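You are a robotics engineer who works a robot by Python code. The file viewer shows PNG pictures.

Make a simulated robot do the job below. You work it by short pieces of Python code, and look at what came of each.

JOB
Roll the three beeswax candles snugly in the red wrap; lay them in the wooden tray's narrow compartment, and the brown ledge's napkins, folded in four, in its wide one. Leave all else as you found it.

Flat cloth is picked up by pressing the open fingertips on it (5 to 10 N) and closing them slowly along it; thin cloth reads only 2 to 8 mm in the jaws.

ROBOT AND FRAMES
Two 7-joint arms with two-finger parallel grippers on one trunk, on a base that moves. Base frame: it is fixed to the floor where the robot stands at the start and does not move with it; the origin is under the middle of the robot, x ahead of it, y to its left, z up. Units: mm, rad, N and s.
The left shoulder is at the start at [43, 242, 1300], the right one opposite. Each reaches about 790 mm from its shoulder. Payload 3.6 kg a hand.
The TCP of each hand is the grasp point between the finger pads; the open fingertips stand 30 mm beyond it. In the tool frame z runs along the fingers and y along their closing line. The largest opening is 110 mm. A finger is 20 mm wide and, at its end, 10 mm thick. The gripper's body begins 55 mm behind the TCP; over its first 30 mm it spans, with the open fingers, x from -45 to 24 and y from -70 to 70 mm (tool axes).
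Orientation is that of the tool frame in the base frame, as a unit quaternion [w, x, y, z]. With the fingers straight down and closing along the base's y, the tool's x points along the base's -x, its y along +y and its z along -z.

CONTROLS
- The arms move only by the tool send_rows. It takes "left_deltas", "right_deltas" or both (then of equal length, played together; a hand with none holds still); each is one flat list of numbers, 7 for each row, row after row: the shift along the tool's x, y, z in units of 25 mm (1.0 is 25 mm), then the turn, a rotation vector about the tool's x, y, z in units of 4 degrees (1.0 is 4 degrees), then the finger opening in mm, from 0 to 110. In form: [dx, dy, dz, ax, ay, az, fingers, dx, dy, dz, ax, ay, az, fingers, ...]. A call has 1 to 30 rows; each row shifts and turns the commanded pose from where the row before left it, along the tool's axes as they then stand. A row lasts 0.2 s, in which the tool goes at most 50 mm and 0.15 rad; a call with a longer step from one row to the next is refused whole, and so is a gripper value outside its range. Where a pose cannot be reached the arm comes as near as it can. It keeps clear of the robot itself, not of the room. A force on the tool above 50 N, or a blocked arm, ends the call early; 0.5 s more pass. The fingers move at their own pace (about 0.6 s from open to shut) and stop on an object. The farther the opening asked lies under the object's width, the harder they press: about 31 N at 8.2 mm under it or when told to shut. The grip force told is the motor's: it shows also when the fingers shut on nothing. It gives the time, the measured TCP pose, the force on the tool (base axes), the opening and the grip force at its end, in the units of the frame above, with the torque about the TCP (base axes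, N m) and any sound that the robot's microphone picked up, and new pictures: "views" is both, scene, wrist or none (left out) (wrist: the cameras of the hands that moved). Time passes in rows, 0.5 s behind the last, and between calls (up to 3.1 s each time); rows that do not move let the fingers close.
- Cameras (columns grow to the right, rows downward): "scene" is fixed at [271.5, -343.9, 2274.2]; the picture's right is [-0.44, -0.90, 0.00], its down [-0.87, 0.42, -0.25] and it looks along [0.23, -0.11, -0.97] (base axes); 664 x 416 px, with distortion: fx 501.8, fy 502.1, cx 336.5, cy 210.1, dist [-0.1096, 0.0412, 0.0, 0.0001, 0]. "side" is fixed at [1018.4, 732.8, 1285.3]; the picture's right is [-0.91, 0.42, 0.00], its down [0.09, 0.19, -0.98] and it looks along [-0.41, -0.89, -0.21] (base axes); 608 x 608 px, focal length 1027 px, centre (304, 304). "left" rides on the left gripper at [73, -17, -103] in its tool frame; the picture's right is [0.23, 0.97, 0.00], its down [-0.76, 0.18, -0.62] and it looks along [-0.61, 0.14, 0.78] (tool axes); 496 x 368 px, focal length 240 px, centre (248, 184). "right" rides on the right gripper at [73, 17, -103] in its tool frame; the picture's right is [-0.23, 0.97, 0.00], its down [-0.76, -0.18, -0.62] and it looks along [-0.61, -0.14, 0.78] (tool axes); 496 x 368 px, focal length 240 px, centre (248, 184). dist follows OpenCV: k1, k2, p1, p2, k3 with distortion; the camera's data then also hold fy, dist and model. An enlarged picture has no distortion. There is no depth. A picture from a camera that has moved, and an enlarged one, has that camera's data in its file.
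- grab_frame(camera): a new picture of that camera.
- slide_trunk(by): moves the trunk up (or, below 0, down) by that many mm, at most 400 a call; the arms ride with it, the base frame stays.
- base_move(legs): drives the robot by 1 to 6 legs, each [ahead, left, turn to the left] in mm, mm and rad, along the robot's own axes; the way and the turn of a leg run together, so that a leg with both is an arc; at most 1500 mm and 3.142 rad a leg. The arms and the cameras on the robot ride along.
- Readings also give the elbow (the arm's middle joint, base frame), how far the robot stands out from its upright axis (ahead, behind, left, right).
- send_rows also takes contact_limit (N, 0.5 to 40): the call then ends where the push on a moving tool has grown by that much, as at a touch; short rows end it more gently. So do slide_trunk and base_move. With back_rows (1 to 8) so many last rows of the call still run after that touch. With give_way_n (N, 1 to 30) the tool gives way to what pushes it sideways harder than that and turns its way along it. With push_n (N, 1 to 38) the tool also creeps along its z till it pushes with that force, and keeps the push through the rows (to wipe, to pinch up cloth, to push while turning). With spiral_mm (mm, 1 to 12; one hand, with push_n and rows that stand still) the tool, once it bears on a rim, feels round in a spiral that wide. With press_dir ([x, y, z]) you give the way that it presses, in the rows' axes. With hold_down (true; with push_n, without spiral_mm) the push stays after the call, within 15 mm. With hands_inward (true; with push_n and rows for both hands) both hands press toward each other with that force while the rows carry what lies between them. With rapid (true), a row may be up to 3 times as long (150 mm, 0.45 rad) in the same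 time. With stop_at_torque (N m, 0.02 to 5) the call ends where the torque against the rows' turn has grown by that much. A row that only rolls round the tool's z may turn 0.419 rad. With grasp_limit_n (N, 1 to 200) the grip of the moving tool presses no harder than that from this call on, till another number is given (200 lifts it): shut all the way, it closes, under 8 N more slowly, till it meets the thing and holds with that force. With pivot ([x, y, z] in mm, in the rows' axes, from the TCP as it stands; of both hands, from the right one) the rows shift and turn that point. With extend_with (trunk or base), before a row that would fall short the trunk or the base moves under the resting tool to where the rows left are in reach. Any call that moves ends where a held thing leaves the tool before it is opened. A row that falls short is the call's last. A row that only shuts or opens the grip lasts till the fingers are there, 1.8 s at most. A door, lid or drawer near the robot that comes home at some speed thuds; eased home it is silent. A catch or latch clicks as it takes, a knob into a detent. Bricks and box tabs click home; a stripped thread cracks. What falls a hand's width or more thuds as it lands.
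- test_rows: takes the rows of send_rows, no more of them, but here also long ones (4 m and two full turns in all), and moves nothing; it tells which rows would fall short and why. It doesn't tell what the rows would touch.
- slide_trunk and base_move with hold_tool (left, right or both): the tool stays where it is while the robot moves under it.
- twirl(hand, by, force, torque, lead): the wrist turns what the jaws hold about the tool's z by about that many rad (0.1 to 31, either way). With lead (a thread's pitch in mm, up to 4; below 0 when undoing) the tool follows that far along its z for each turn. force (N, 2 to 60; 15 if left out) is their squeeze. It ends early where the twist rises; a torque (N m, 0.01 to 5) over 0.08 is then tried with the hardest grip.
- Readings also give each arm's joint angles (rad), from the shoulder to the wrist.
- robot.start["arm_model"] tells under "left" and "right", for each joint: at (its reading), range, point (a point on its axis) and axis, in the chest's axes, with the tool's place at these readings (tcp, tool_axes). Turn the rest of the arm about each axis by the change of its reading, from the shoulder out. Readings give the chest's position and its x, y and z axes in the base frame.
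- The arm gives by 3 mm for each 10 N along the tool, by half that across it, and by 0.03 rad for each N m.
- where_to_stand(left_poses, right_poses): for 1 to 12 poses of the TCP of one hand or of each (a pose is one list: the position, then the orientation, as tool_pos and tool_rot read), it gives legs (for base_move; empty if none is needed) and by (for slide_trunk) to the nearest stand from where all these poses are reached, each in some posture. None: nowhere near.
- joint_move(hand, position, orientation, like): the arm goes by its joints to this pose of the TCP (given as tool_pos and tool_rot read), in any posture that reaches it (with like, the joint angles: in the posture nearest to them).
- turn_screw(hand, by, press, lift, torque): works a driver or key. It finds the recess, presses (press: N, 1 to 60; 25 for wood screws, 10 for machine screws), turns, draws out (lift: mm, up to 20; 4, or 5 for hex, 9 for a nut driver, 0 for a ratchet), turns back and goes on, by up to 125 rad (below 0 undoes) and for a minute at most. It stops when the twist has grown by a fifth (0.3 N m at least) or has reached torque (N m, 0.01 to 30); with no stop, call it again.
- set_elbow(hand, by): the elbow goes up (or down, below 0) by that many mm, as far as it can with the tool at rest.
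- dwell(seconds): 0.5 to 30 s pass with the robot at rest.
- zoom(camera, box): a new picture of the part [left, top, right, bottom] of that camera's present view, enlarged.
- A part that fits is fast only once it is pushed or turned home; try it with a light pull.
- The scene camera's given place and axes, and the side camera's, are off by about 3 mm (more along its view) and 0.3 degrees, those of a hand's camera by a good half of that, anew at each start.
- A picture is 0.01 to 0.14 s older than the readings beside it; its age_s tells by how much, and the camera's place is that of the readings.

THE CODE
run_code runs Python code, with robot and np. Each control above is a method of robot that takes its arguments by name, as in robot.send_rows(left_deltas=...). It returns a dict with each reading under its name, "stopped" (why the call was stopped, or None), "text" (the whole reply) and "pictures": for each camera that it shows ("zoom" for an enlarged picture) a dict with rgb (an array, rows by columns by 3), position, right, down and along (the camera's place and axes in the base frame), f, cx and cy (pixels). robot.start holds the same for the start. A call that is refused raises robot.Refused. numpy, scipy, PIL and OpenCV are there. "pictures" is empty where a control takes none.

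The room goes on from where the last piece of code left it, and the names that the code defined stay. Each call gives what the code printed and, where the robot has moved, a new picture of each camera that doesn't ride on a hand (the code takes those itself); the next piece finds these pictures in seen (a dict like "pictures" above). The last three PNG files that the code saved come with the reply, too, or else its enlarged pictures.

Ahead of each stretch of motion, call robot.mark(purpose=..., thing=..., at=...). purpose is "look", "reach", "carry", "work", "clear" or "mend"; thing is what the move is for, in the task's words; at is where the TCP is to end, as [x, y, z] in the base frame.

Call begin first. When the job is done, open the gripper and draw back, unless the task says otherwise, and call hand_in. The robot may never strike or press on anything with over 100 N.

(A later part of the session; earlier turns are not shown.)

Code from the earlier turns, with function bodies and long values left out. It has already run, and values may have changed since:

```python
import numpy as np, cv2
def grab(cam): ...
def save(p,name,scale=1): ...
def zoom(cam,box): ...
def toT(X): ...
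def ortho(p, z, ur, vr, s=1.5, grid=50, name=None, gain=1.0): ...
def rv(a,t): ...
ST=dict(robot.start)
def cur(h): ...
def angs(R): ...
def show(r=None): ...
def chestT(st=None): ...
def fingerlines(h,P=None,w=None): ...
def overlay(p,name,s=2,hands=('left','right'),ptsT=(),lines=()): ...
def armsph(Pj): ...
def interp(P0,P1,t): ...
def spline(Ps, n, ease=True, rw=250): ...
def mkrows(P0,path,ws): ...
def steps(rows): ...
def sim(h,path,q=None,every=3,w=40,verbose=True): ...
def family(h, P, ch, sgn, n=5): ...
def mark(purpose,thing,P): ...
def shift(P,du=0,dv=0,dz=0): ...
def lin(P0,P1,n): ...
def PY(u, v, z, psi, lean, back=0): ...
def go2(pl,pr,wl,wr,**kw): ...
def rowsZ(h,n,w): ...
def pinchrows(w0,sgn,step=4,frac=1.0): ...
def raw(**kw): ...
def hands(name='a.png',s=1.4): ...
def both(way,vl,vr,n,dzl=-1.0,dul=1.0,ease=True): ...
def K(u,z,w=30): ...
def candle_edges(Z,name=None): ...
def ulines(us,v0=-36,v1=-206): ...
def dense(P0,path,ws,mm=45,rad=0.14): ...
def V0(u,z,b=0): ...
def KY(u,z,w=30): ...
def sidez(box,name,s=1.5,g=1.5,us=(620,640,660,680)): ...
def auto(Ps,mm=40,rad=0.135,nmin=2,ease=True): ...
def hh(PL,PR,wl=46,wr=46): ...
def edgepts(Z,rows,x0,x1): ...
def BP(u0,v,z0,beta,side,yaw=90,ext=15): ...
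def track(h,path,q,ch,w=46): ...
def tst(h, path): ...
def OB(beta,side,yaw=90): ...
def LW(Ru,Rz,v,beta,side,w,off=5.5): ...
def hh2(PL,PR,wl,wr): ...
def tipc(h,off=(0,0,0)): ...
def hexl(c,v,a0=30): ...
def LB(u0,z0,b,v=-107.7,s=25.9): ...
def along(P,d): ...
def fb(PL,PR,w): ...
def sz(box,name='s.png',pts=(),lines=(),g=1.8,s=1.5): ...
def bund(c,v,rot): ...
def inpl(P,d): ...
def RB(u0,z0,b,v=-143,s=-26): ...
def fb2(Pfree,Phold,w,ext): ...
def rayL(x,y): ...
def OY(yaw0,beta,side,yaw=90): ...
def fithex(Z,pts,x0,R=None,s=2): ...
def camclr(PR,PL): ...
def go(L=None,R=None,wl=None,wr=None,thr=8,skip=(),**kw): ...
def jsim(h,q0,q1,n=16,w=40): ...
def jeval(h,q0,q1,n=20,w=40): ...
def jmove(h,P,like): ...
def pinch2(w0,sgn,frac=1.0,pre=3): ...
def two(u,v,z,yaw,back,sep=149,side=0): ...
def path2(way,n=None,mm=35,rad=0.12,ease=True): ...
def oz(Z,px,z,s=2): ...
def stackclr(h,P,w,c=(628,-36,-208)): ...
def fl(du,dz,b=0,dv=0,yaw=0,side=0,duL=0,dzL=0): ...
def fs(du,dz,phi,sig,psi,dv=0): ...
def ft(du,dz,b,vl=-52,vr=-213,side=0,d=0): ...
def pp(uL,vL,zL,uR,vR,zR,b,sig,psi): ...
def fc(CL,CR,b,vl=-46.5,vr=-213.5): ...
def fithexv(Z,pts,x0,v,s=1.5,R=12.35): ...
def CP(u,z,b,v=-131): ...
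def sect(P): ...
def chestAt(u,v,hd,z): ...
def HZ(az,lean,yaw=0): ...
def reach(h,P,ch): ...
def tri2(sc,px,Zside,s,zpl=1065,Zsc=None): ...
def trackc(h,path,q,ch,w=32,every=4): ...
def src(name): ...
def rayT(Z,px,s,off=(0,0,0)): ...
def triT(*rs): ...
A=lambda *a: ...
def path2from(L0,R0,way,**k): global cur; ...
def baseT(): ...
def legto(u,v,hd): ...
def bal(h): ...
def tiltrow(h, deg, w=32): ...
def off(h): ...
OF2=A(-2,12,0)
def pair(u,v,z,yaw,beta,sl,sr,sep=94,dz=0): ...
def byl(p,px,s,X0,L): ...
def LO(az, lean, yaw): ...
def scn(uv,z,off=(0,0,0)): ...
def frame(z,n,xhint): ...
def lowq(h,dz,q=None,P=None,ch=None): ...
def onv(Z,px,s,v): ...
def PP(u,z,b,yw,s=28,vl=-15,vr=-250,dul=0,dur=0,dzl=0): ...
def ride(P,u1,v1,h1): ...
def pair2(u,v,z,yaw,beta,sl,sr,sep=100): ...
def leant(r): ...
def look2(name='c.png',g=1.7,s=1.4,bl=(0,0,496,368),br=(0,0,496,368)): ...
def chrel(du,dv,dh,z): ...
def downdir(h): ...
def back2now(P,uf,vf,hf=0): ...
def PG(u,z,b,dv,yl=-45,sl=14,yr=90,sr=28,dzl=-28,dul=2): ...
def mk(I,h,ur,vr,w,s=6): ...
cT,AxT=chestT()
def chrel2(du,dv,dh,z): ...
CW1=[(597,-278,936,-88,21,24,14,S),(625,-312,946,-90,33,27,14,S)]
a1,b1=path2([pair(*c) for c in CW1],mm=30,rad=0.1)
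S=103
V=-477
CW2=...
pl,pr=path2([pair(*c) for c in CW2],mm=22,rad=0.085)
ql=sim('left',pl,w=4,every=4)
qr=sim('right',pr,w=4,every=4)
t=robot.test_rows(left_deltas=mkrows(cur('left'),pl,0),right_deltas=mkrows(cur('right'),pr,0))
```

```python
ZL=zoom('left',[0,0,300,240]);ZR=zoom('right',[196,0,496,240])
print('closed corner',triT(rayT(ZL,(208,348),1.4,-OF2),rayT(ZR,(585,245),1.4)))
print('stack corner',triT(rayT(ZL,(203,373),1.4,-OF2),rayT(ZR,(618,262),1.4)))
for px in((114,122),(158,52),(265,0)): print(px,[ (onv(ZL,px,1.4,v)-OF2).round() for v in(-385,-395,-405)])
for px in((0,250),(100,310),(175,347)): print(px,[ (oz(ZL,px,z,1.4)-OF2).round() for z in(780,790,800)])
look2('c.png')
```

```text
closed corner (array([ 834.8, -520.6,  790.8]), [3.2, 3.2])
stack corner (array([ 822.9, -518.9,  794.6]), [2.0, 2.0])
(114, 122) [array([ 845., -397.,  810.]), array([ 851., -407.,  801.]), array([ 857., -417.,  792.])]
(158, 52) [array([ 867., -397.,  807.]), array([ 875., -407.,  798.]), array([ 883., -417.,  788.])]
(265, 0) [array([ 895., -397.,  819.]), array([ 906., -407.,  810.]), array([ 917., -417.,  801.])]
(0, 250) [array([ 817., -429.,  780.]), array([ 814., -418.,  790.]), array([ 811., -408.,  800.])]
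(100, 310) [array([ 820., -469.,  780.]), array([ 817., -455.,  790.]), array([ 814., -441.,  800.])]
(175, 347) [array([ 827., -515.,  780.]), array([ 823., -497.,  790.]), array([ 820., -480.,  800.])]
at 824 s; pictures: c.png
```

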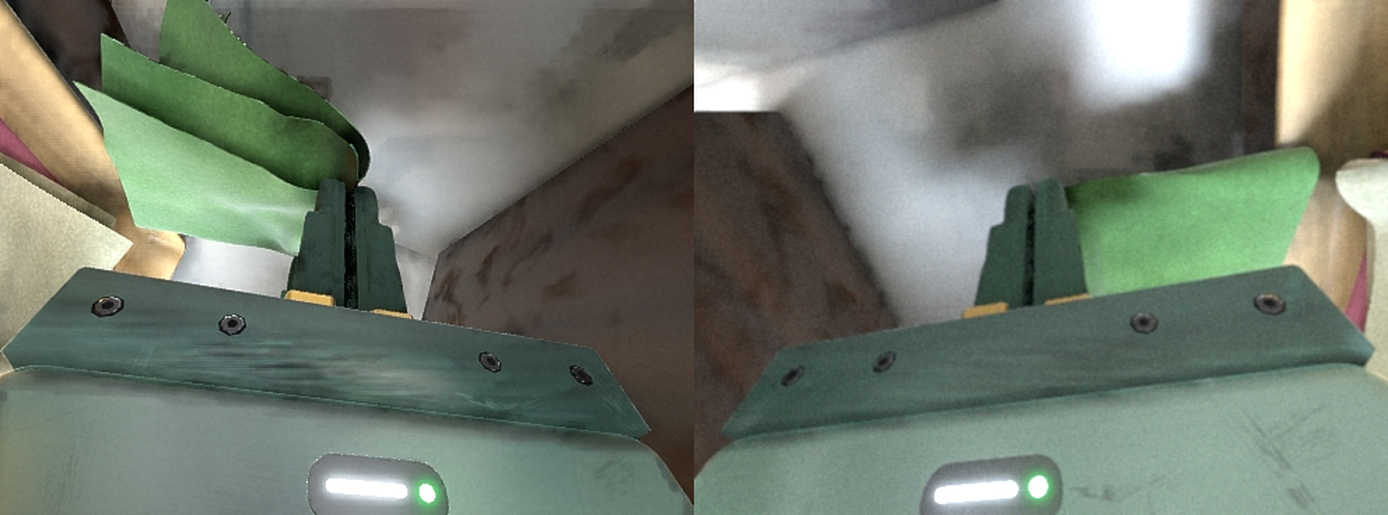

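```python
CW3=[(851,V,901,-90,77,33,12,S),(840,V,891,-90,75,33,12,S),(824,V,886,-90,71,33,12,S),(803,V,888,-90,65,32,12,S),(782,V,886,-90,58,31,12,S)]
pl,pr=path2([pair(*c) for c in CW3],mm=12,rad=0.06);print(len(pl))
ql=sim('left',pl,w=4,verbose=False);qr=sim('right',pr,w=4,verbose=False)
t=robot.test_rows(left_deltas=mkrows(cur('left'),pl,0),right_deltas=mkrows(cur('right'),pr,0));print(t['text'][:400])
if 'every row' in t['text']:
    mark('carry','green napkin',pair(718,V,819,-90,31,28,12,S)[1])
    r=go(L=pl,R=pr,wl=0,wr=0,thr=16)
    if r is not None: print(leant(r))
look2('c.png',bl=(0,0,300,240),br=(196,0,496,240))
```

```text
10
left min [('ledge', (27, 'a14', 0)), ('tray', (45, 'h9', 3)), ('bluenap', (56, 'a12', 6)), ('roll', (57, 'h8', 4))]
right min [('ledge', (21, 'h10', 9)), ('wallR', (35, 'h3', 0)), ('tray', (50, 'h23', 2)), ('roll', (56, 'h26', 3))]
every row is in reach
stopped: None t 826.7
l tip [ 778.7 -413.3  886.1] yaw/back/side [-129.5   46.7   48.3] w 2.2 gf 26.0 F [-0.2 -0.7  0. ] elb [ 585.  -22. 1062.] q [1.25, -0.16, -1.62, 0.97, 0.31, -1.06, 0.51]
r tip [ 781.7 -528.3  886.5] yaw/back/side [71.7 56.2 21.5] w 1.5 gf 30.6 F [0.4 0.7 0.2] elb [ 310. -510.  993.] q [0.79, 0.56, -0.73, 1.46, 0.52, -0.87, -0.85]
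["left joints allow a turn about the tool's z of: [2.793, -2.443]", "right joints allow a turn about the tool's z of: [3.142, -3.84]", 'stops so far: 2']
left err [-1.3  0.2  0.1] [('ledge', (26, 'h24')), ('bluenap', (55, 'a12')), ('roll', (59, 'h9'))]
right err [-0.3  0.2  0.5] [('ledge', (21, 'h10')), ('wallR', (34, 'h3')), ('frame', (62, 'a9'))]
[]
at 827 s; pictures: scene, side, c.png
```

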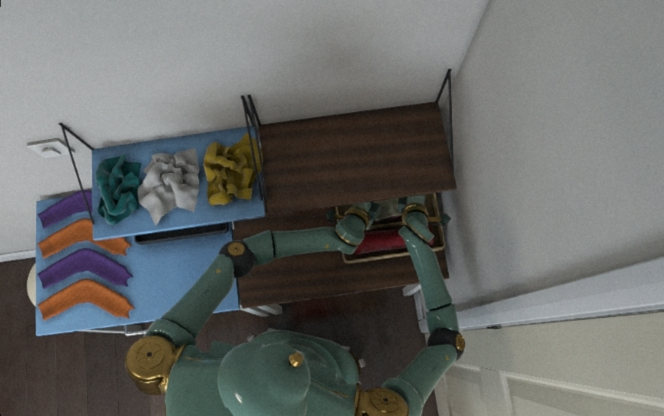

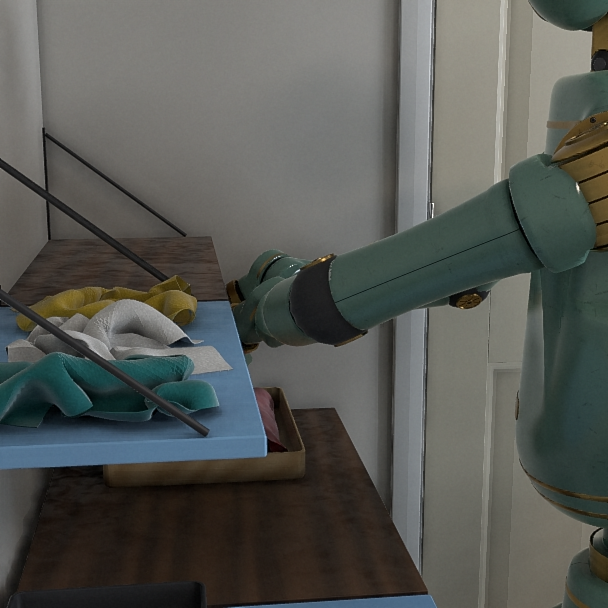

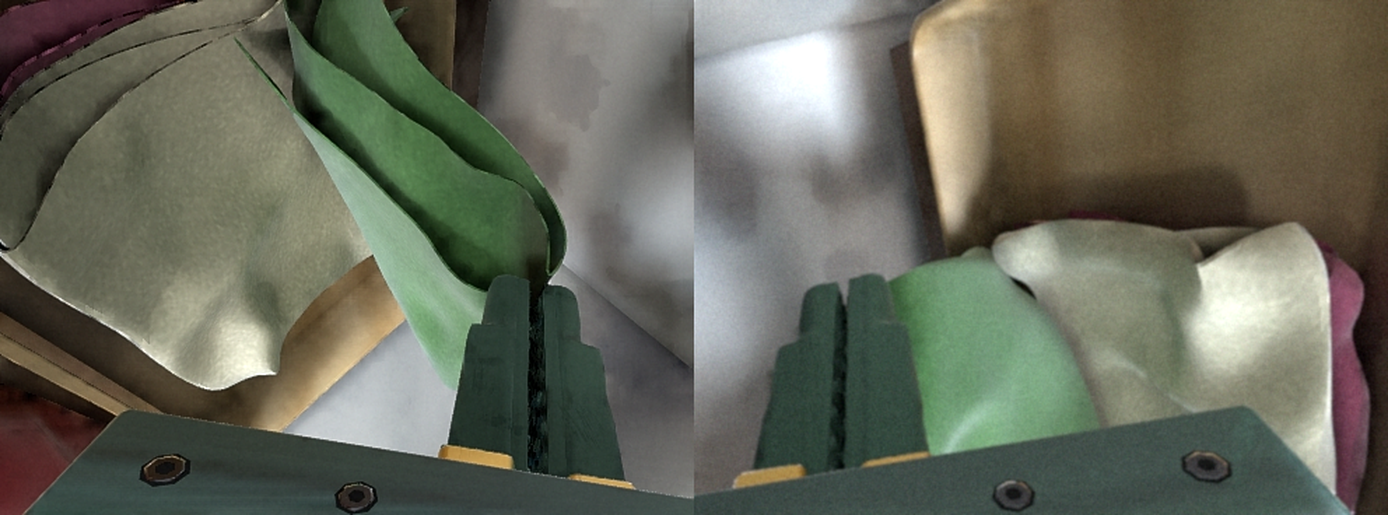

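```python
ZL=zoom('left',[0,0,300,240])
for px in((235,40),(292,110),(286,0),(280,5),(430,240)): print(px,[ (onv(ZL,px,1.4,v)-OF2).round() for v in(-395,-405,-415,-425)])
save(np.clip(zoom('left',[70,0,190,100])['rgb']*2.0,0,255).astype(np.uint8),'a.png',1.8)
pL=grab('left')
ortho(pL,780,(680,880),(-560,-350),s=4,grid=25,name='b.png',gain=1.9)
```

```text
(235, 40) [array([ 777., -407.,  779.]), array([ 784., -417.,  767.]), array([ 790., -427.,  755.]), array([ 796., -437.,  743.])]
(292, 110) [array([ 772., -407.,  806.]), array([ 778., -417.,  797.]), array([ 783., -427.,  787.]), array([ 789., -437.,  778.])]
(286, 0) [array([ 799., -407.,  775.]), array([ 807., -417.,  762.]), array([ 815., -427.,  750.]), array([ 823., -437.,  738.])]
(280, 5) [array([ 796., -407.,  775.]), array([ 804., -417.,  763.]), array([ 812., -427.,  751.]), array([ 820., -437.,  739.])]
(430, 240) [array([ 768., -407.,  858.]), array([ 774., -417.,  854.]), array([ 779., -427.,  849.]), array([ 784., -437.,  844.])]
at 828 s; pictures: a.png, b.png
```

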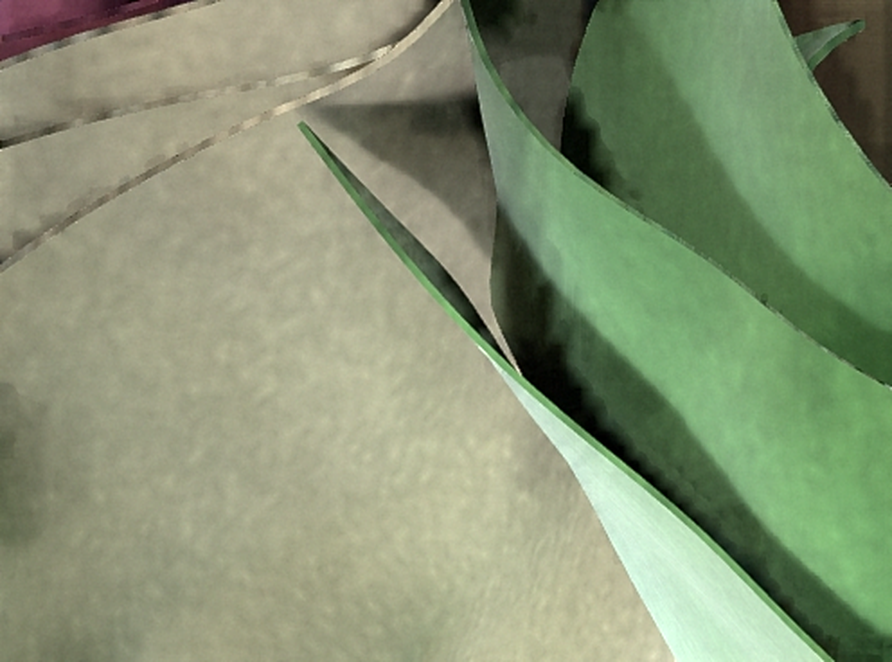

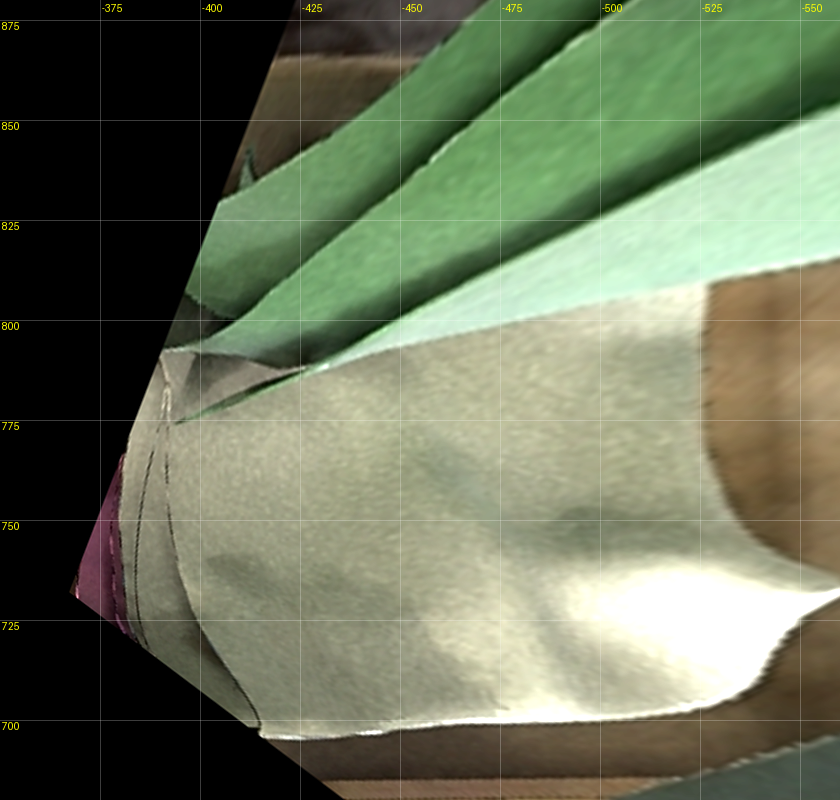

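```python
CW4=[(772,V,883,-90,55,31,12,S,-3),(765,V,876,-90,52,31,12,S,-6),(761,V,865,-90,49,30,12,S,-8)]
pl,pr=path2([pair(*c) for c in CW4],mm=8,rad=0.05);print(len(pl))
ql=sim('left',pl,w=4,verbose=False);qr=sim('right',pr,w=4,verbose=False)
r=go(L=pl,R=pr,wl=0,wr=0,thr=16)
if r is not None: print(leant(r))
look2('c.png',bl=(0,0,300,240),br=(196,0,496,240))
save(np.clip(zoom('left',[110,0,260,120])['rgb']*2.0,0,255).astype(np.uint8),'a.png',1.6)
```

```text
6
left min [('ledge', (27, 'h24', 0)), ('roll', (42, 'h9', 5)), ('tray', (54, 'h9', 5)), ('bluenap', (56, 'a12', 0))]
right min [('ledge', (20, 'h10', 0)), ('wallR', (34, 'h3', 0)), ('frame', (57, 'a9', 3)), ('roll', (60, 'h23', 5))]
stopped: None t 829.7
l tip [ 760.2 -413.7  857.3] yaw/back/side [-119.7   40.9   41.4] w 2.2 gf 26.1 F [-0.1 -0.6  0. ] elb [ 579.  -25. 1055.] q [1.22, -0.18, -1.58, 0.94, 0.44, -1.03, 0.46]
r tip [ 760.8 -529.1  864.9] yaw/back/side [76.4 47.4 18. ] w 1.5 gf 31.7 F [0.2 0.6 0.2] elb [ 310. -515.  999.] q [0.82, 0.58, -0.76, 1.47, 0.67, -1.05, -0.86]
["left joints allow a turn about the tool's z of: [2.967, -2.443]", "right joints allow a turn about the tool's z of: [3.491, -3.491]", 'stops so far: 2']
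left err [ 1.2 -0.2  0.3] [('ledge', (37, 'h0')), ('roll', (42, 'h9')), ('tray', (54, 'h9'))]
right err [-0.2 -0.6 -0.1] [('ledge', (31, 'h10')), ('wallR', (34, 'h3')), ('frame', (56, 'a9'))]
[]
at 830 s; pictures: scene, side, c.png, a.png
```

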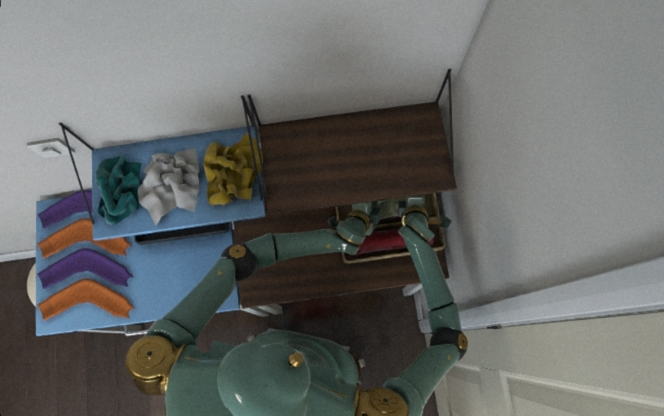

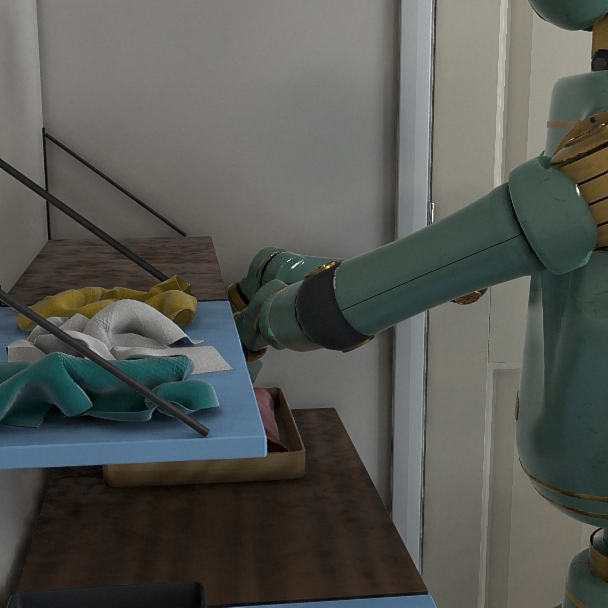

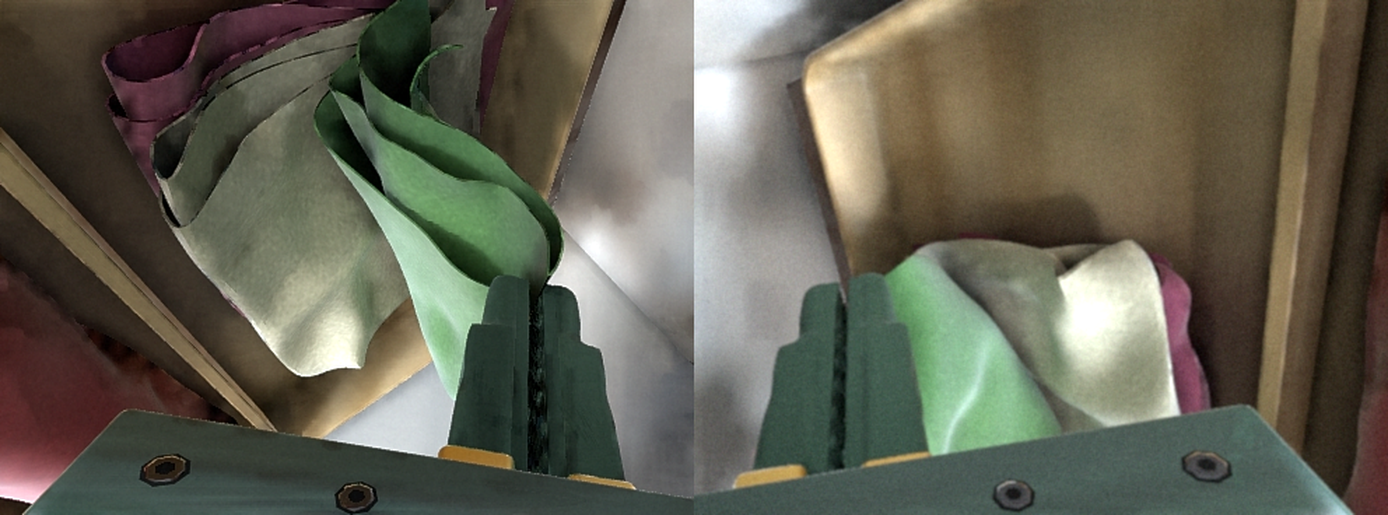

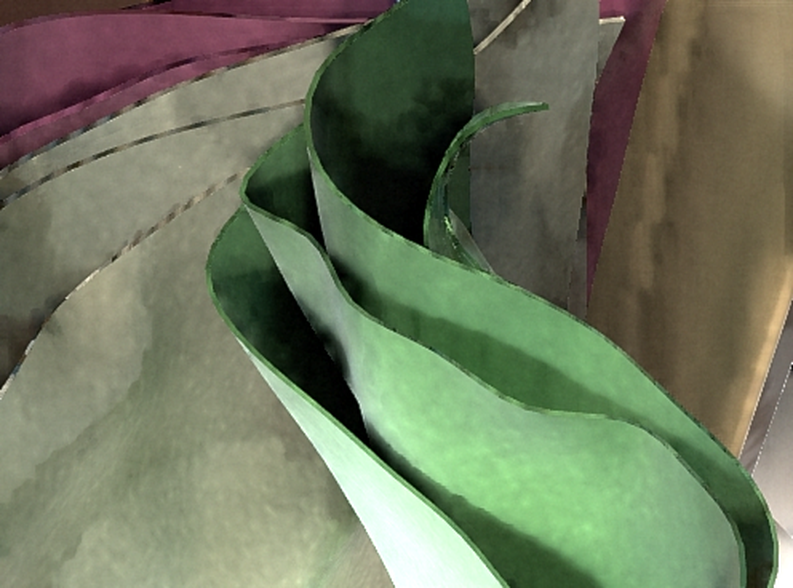

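```python
pL=grab('left');pR=grab('right')
I1=ortho(pL,780,(670,880),(-560,-350),s=3,grid=25,gain=1.9);I2=ortho(pR,795,(670,880),(-600,-390),s=3,grid=25,gain=1.9)
save(np.hstack([np.array(I1),np.array(I2)]),'b.png')
```

```text
at 830 s; pictures: b.png
```

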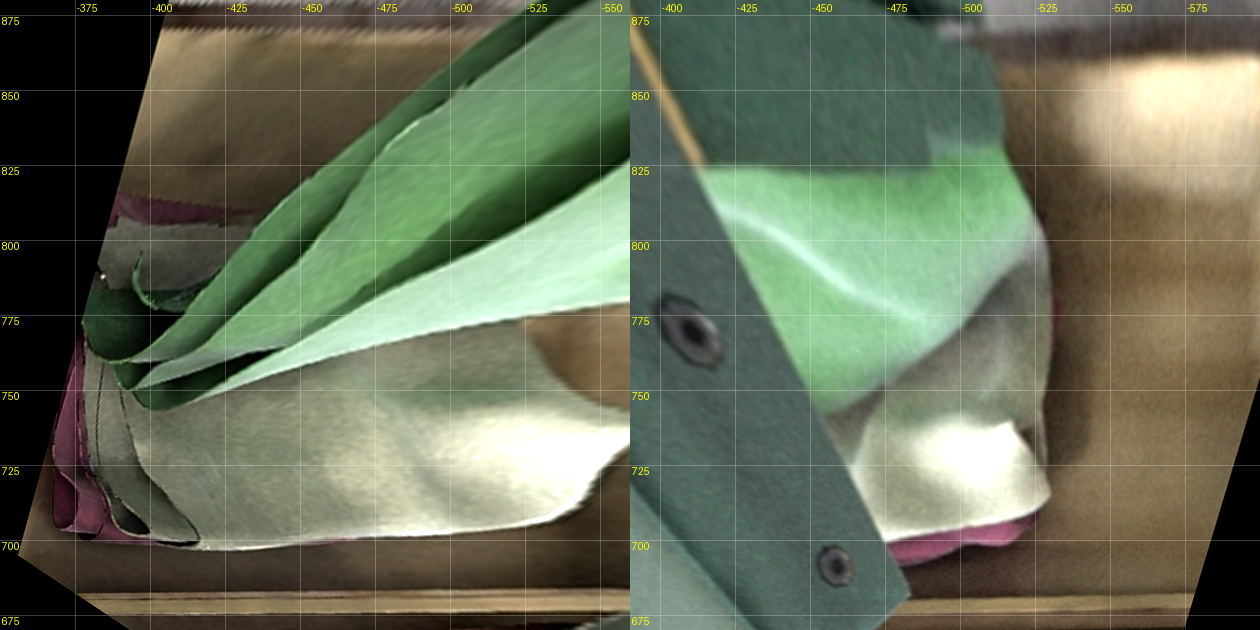

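```python
CW5=[(755,V,851,-89,45,30,12,S,-9),(742,V,834,-87,39,29,12,S,-10),(728,V,824,-86,34,28,12,S,-11),(716,V,819,-85,31,28,12,S,-11)]
pl,pr=path2([pair(*c) for c in CW5],mm=10,rad=0.05);print(len(pl))
ql=sim('left',pl,w=16,verbose=False);qr=sim('right',pr,w=16,verbose=False)
t=robot.test_rows(left_deltas=mkrows(cur('left'),pl,0),right_deltas=mkrows(cur('right'),pr,0));print(t['text'][:400])
if 'every row' in t['text']:
    r=go(L=pl,R=pr,wl=0,wr=0,thr=14)
    if r is not None: print(leant(r))
look2('c.png')
pL=grab('left');pR=grab('right')
I1=ortho(pL,785,(660,870),(-560,-350),s=3,grid=25,gain=1.9);I2=ortho(pR,798,(660,870),(-600,-390),s=3,grid=25,gain=1.9)
save(np.hstack([np.array(I1),np.array(I2)]),'b.png')
```

```text
9
left min [('roll', (23, 'h9', 6)), ('tray', (35, 'h9', 6)), ('ledge', (38, 'h0', 0)), ('bluenap', (64, 'a11', 0))]
right min [('wallR', (27, 'h3', 7)), ('ledge', (34, 'h0', 6)), ('roll', (45, 'h23', 5)), ('frame', (49, 'a9', 8))]
every row is in reach
stopped: None t 832.0
l tip [ 709.6 -413.6  808. ] yaw/back/side [-101.    29.6   29.7] w 2.2 gf 25.6 F [-0.2 -0.6  0. ] elb [ 555.  -40. 1041.] q [1.14, -0.26, -1.47, 0.86, 0.68, -1.1, 0.42]
r tip [ 720.5 -528.2  818.9] yaw/back/side [88.8 31.4 11. ] w 1.5 gf 30.7 F [0.7 0.2 0.4] elb [ 317. -519. 1008.] q [0.86, 0.59, -0.82, 1.41, 0.96, -1.31, -1.0]
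["left joints allow a turn about the tool's z of: [3.84, -2.094]", "right joints allow a turn about the tool's z of: [4.887, -2.269]", 'stops so far: 2']
left err [0.1 0.1 0. ] [('roll', (23, 'h9')), ('tray', (35, 'h9')), ('ledge', (53, 'h0'))]
right err [ 0.   0.1 -0.1] [('wallR', (27, 'h3')), ('ledge', (36, 'h0')), ('roll', (45, 'h23'))]
[]
at 833 s; pictures: scene, side, c.png, b.png
```

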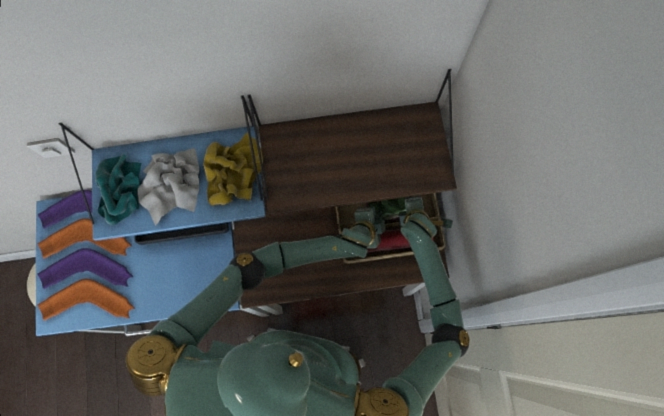

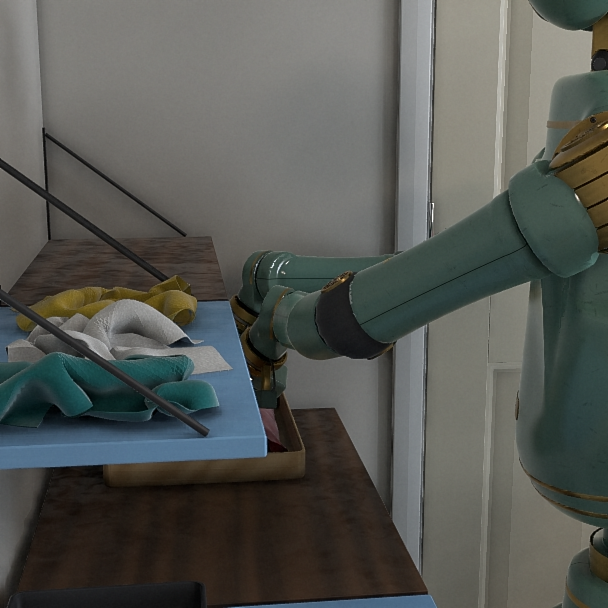

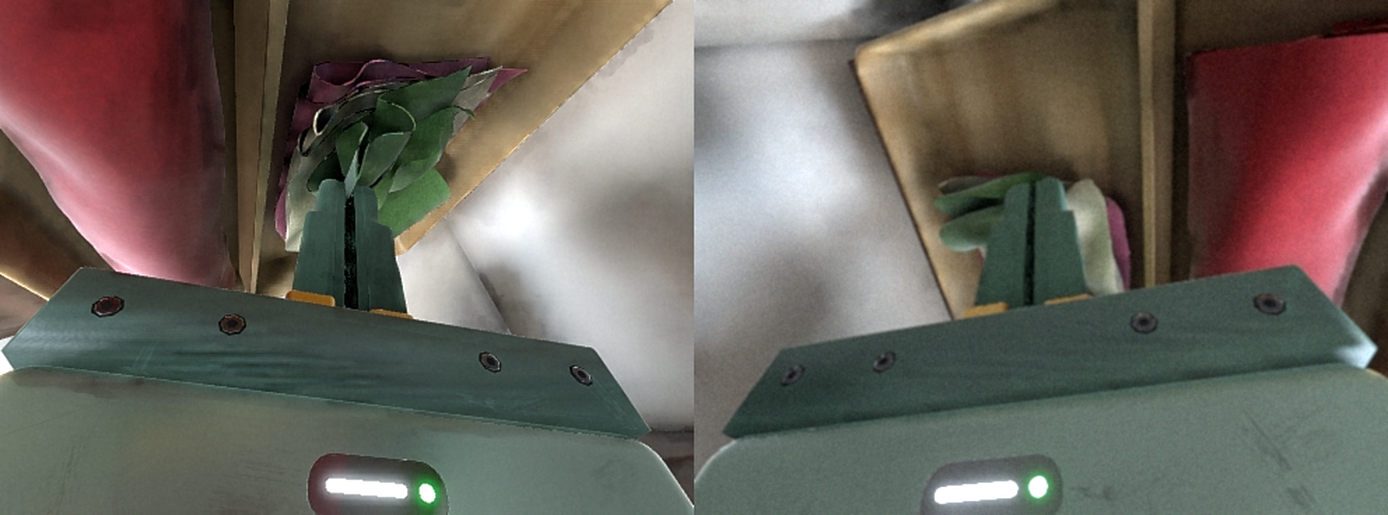

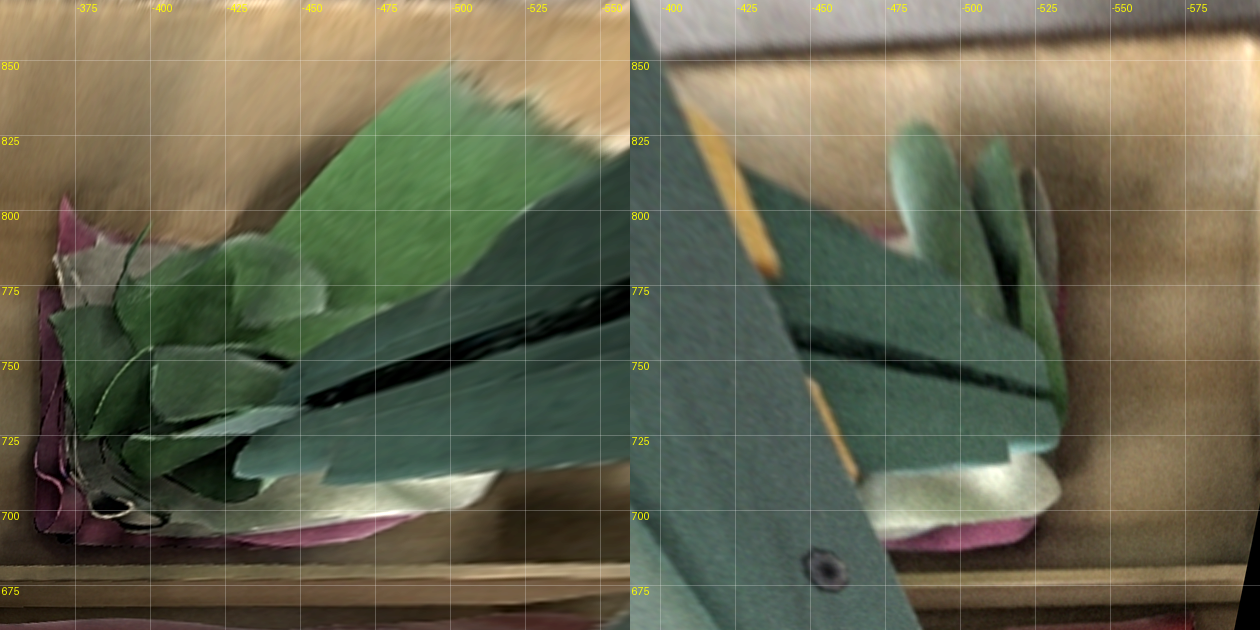

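```python
ZL=zoom('left',[190,30,370,180]);save(np.clip(ZL['rgb']*2.4,0,255).astype(np.uint8),'a.png',2)
ZR=zoom('right',[150,90,330,230]);save(np.clip(ZR['rgb']*2.4,0,255).astype(np.uint8),'b.png',1.8)
Z=zoom('scene',[335,180,445,250]);ortho(Z,800,(640,800),(-600,-340),s=4,grid=50,name='c.png',gain=2.2)
```

```text
at 833 s; pictures: a.png, b.png, c.png
```

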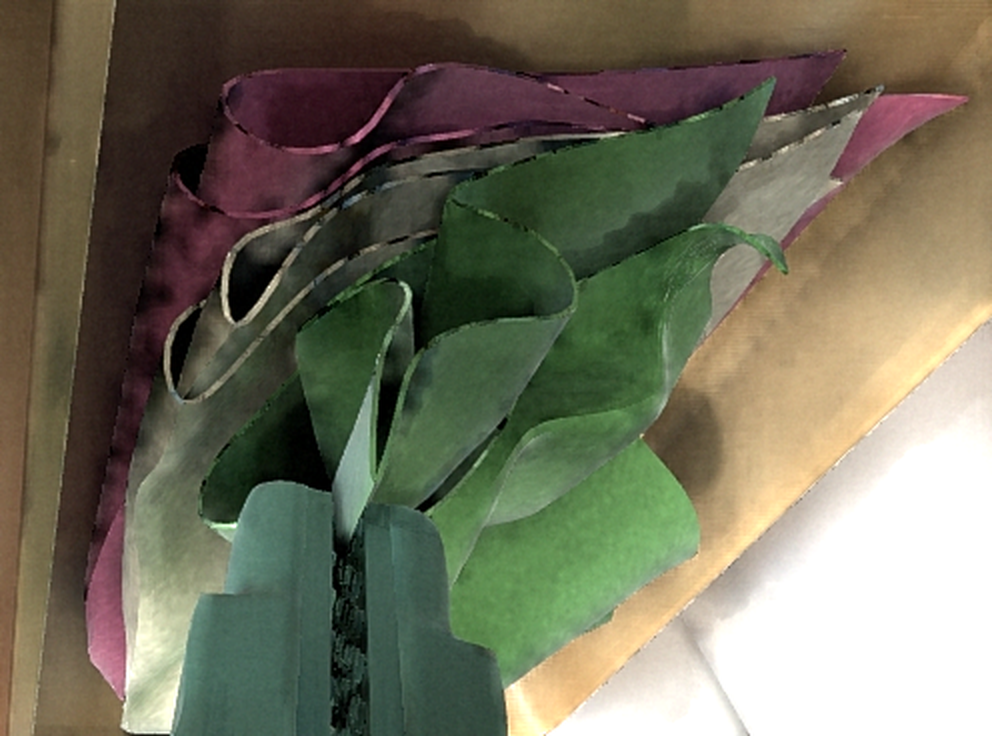

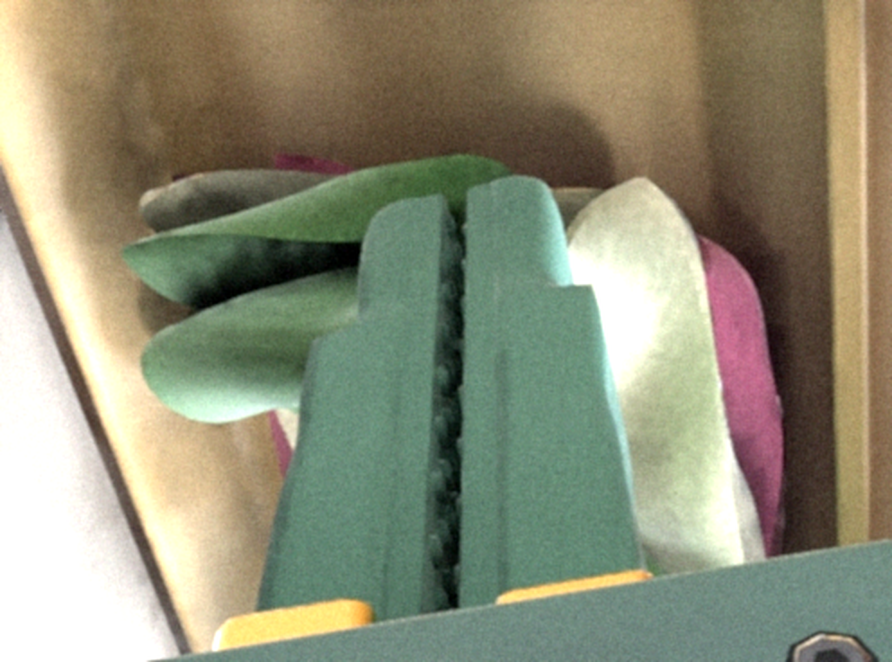

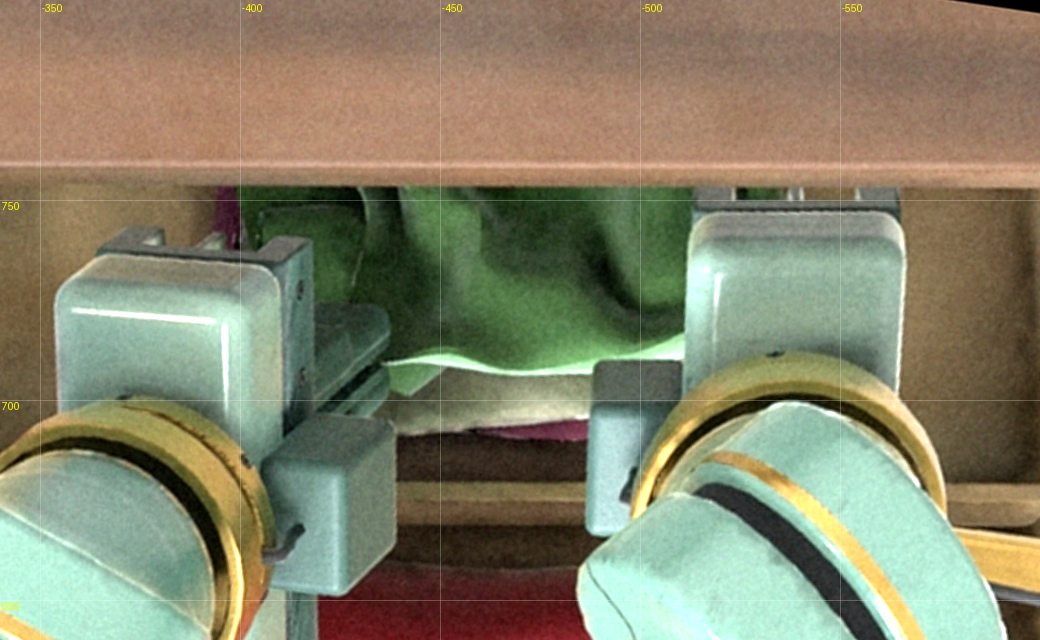

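```python
S=102
UP=[(733,V,838,-87,38,29,12,S,-8),(756,V,867,-89,48,30,12,S,-3),(780,V,893,-90,59,31,12,S,0),(806,V,903,-90,68,32,12,S,0),(836,V,902,-90,74,33,12,S,0)]
DN=[(839,V,894,-90,75,33,12,S,-10),(828,V,889,-90,73,33,12,S,-13),(812,V,889,-90,69,33,12,S,-13),(797,V,888,-90,65,32,12,S,-14),(781,V,881,-90,59,31,12,S,-17)]
p1l,p1r=path2([pair(*c) for c in UP],mm=18,rad=0.085)
p2l,p2r=path2from(p1l[-1],p1r[-1],[pair(*c) for c in DN],mm=11,rad=0.06)
pl=p1l+p2l;pr=p1r+p2r;print(len(p1l),len(p2l))
ql=sim('left',pl,w=4,verbose=False);qr=sim('right',pr,w=4,verbose=False)
t=robot.test_rows(left_deltas=mkrows(cur('left'),pl,0),right_deltas=mkrows(cur('right'),pr,0));print(t['text'][:400])
if 'every row' in t['text'] and len(pl)<=30:
    mark('mend','green napkin, pleated on its left side',pr[-1])
    r=go(L=pl,R=pr,wl=0,wr=0,thr=16)
    if r is not None: print(leant(r))
look2('c.png',bl=(0,0,300,240),br=(196,0,496,240))
pL=grab('left');pR=grab('right')
I1=ortho(pL,778,(670,880),(-560,-350),s=3,grid=25,gain=1.9);I2=ortho(pR,795,(670,880),(-600,-390),s=3,grid=25,gain=1.9)
save(np.hstack([np.array(I1),np.array(I2)]),'b.png')
```

```text
12 11
left min [('ledge', (20, 'h24', 7)), ('roll', (26, 'h9', 0)), ('tray', (33, 'h9', 15)), ('bluenap', (53, 'a12', 9))]
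right min [('ledge', (15, 'h10', 7)), ('wallR', (28, 'h3', 0)), ('roll', (47, 'h23', 0)), ('tray', (51, 'h23', 15))]
every row is in reach
NOT SENT, clearance right {'ledge': (15, 'h10', 7)}
at 833 s; pictures: scene, side, c.png, b.png
```

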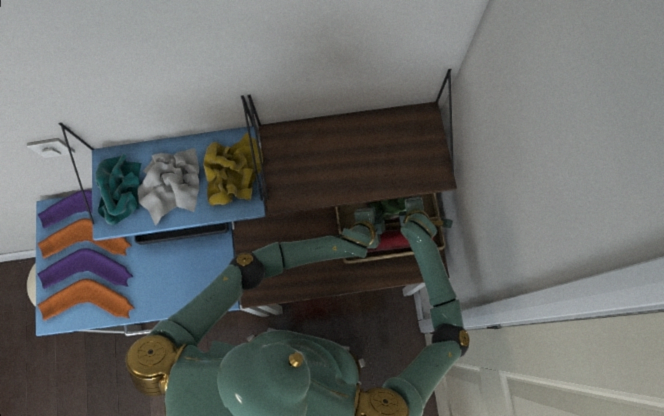

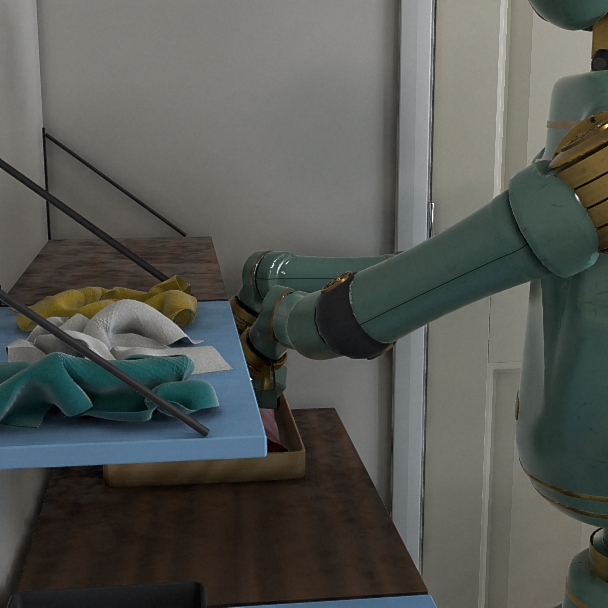

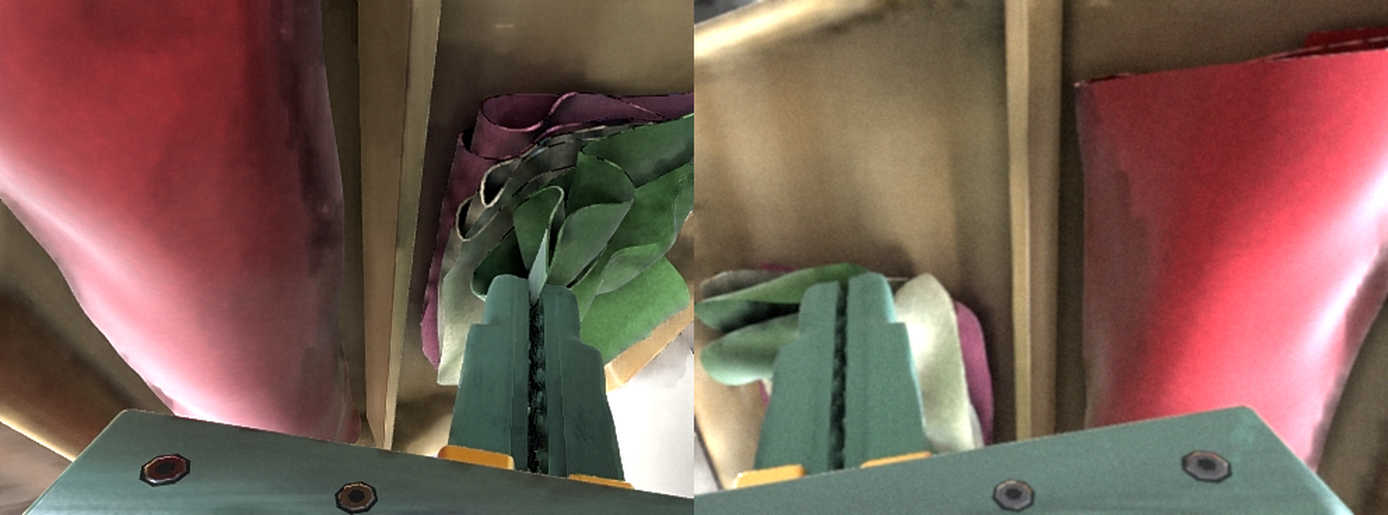

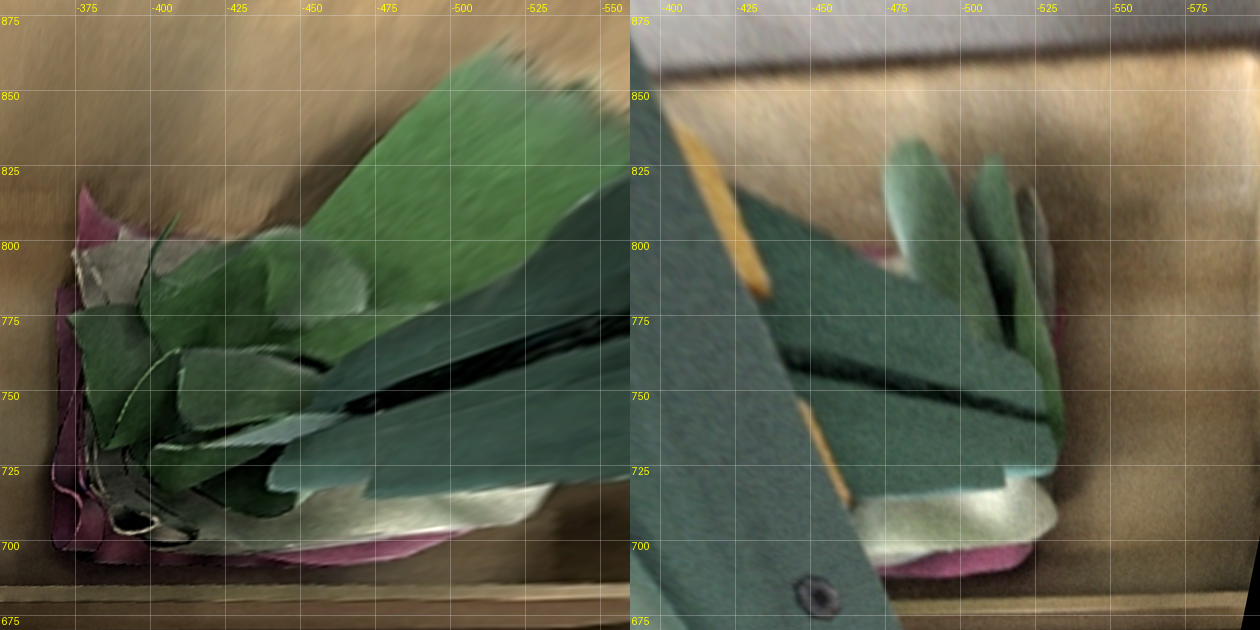

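```python
UP=[(733,V,838,-87,39,29,12,S,-8),(756,V,866,-89,51,30,12,S,-2),(780,V,890,-90,62,31,12,S,2),(806,V,901,-90,70,32,12,S,2),(836,V,902,-90,75,33,12,S,0)]
DN=[(839,V,894,-90,75,33,12,S,-11),(828,V,889,-90,73,33,12,S,-15),(812,V,888,-90,69,33,12,S,-15),(797,V,886,-90,65,32,12,S,-15),(781,V,880,-90,59,31,12,S,-18)]
p1l,p1r=path2([pair(*c) for c in UP],mm=18,rad=0.085)
p2l,p2r=path2from(p1l[-1],p1r[-1],[pair(*c) for c in DN],mm=11,rad=0.06)
pl=p1l+p2l;pr=p1r+p2r;print(len(p1l),len(p2l))
ql=sim('left',pl,w=4,verbose=False);qr=sim('right',pr,w=4,verbose=False)
t=robot.test_rows(left_deltas=mkrows(cur('left'),pl,0),right_deltas=mkrows(cur('right'),pr,0));print(t['text'][:400])
if 'every row' in t['text'] and len(pl)<=30:
    mark('mend','green napkin, pleated on its left side',pr[-1])
    r=go(L=pl,R=pr,wl=0,wr=0,thr=16)
    if r is not None: print(leant(r))
look2('c.png',bl=(0,0,300,240),br=(196,0,496,240))
pL=grab('left');pR=grab('right')
I1=ortho(pL,776,(670,880),(-560,-350),s=3,grid=25,gain=1.9);I2=ortho(pR,795,(670,880),(-600,-390),s=3,grid=25,gain=1.9)
save(np.hstack([np.array(I1),np.array(I2)]),'b.png')
```

```text
13 11
left min [('ledge', (25, 'h24', 8)), ('roll', (25, 'h9', 0)), ('tray', (32, 'h9', 16)), ('bluenap', (55, 'a12', 11))]
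right min [('ledge', (22, 'h10', 8)), ('wallR', (28, 'h3', 0)), ('roll', (46, 'h23', 0)), ('frame', (51, 'a9', 0))]
every row is in reach
stopped: None t 838.1
l tip [ 778.5 -414.1  861.4] yaw/back/side [-130.8   47.3   49.3] w 2.2 gf 26.1 F [-0.2 -0.7  0. ] elb [ 573.  -30. 1053.] q [1.21, -0.2, -1.66, 0.87, 0.23, -0.99, 0.56]
r tip [ 780.7 -528.1  881. ] yaw/back/side [71.1 57.2 22.1] w 1.5 gf 31.0 F [0.2 0.4 0.2] elb [ 308. -507.  988.] q [0.77, 0.55, -0.72, 1.45, 0.48, -0.83, -0.85]
["left joints allow a turn about the tool's z of: [2.618, -2.618]", "right joints allow a turn about the tool's z of: [2.967, -3.84]", 'stops so far: 2']
left err [-0.5 -0.1 -0.6] [('roll', (35, 'h9')), ('tray', (41, 'h9')), ('ledge', (51, 'h0'))]
right err [-0.3 -0.1  1. ] [('ledge', (28, 'h10')), ('wallR', (35, 'h3')), ('roll', (58, 'h23'))]
[]
at 838 s; pictures: scene, side, c.png, b.png
```

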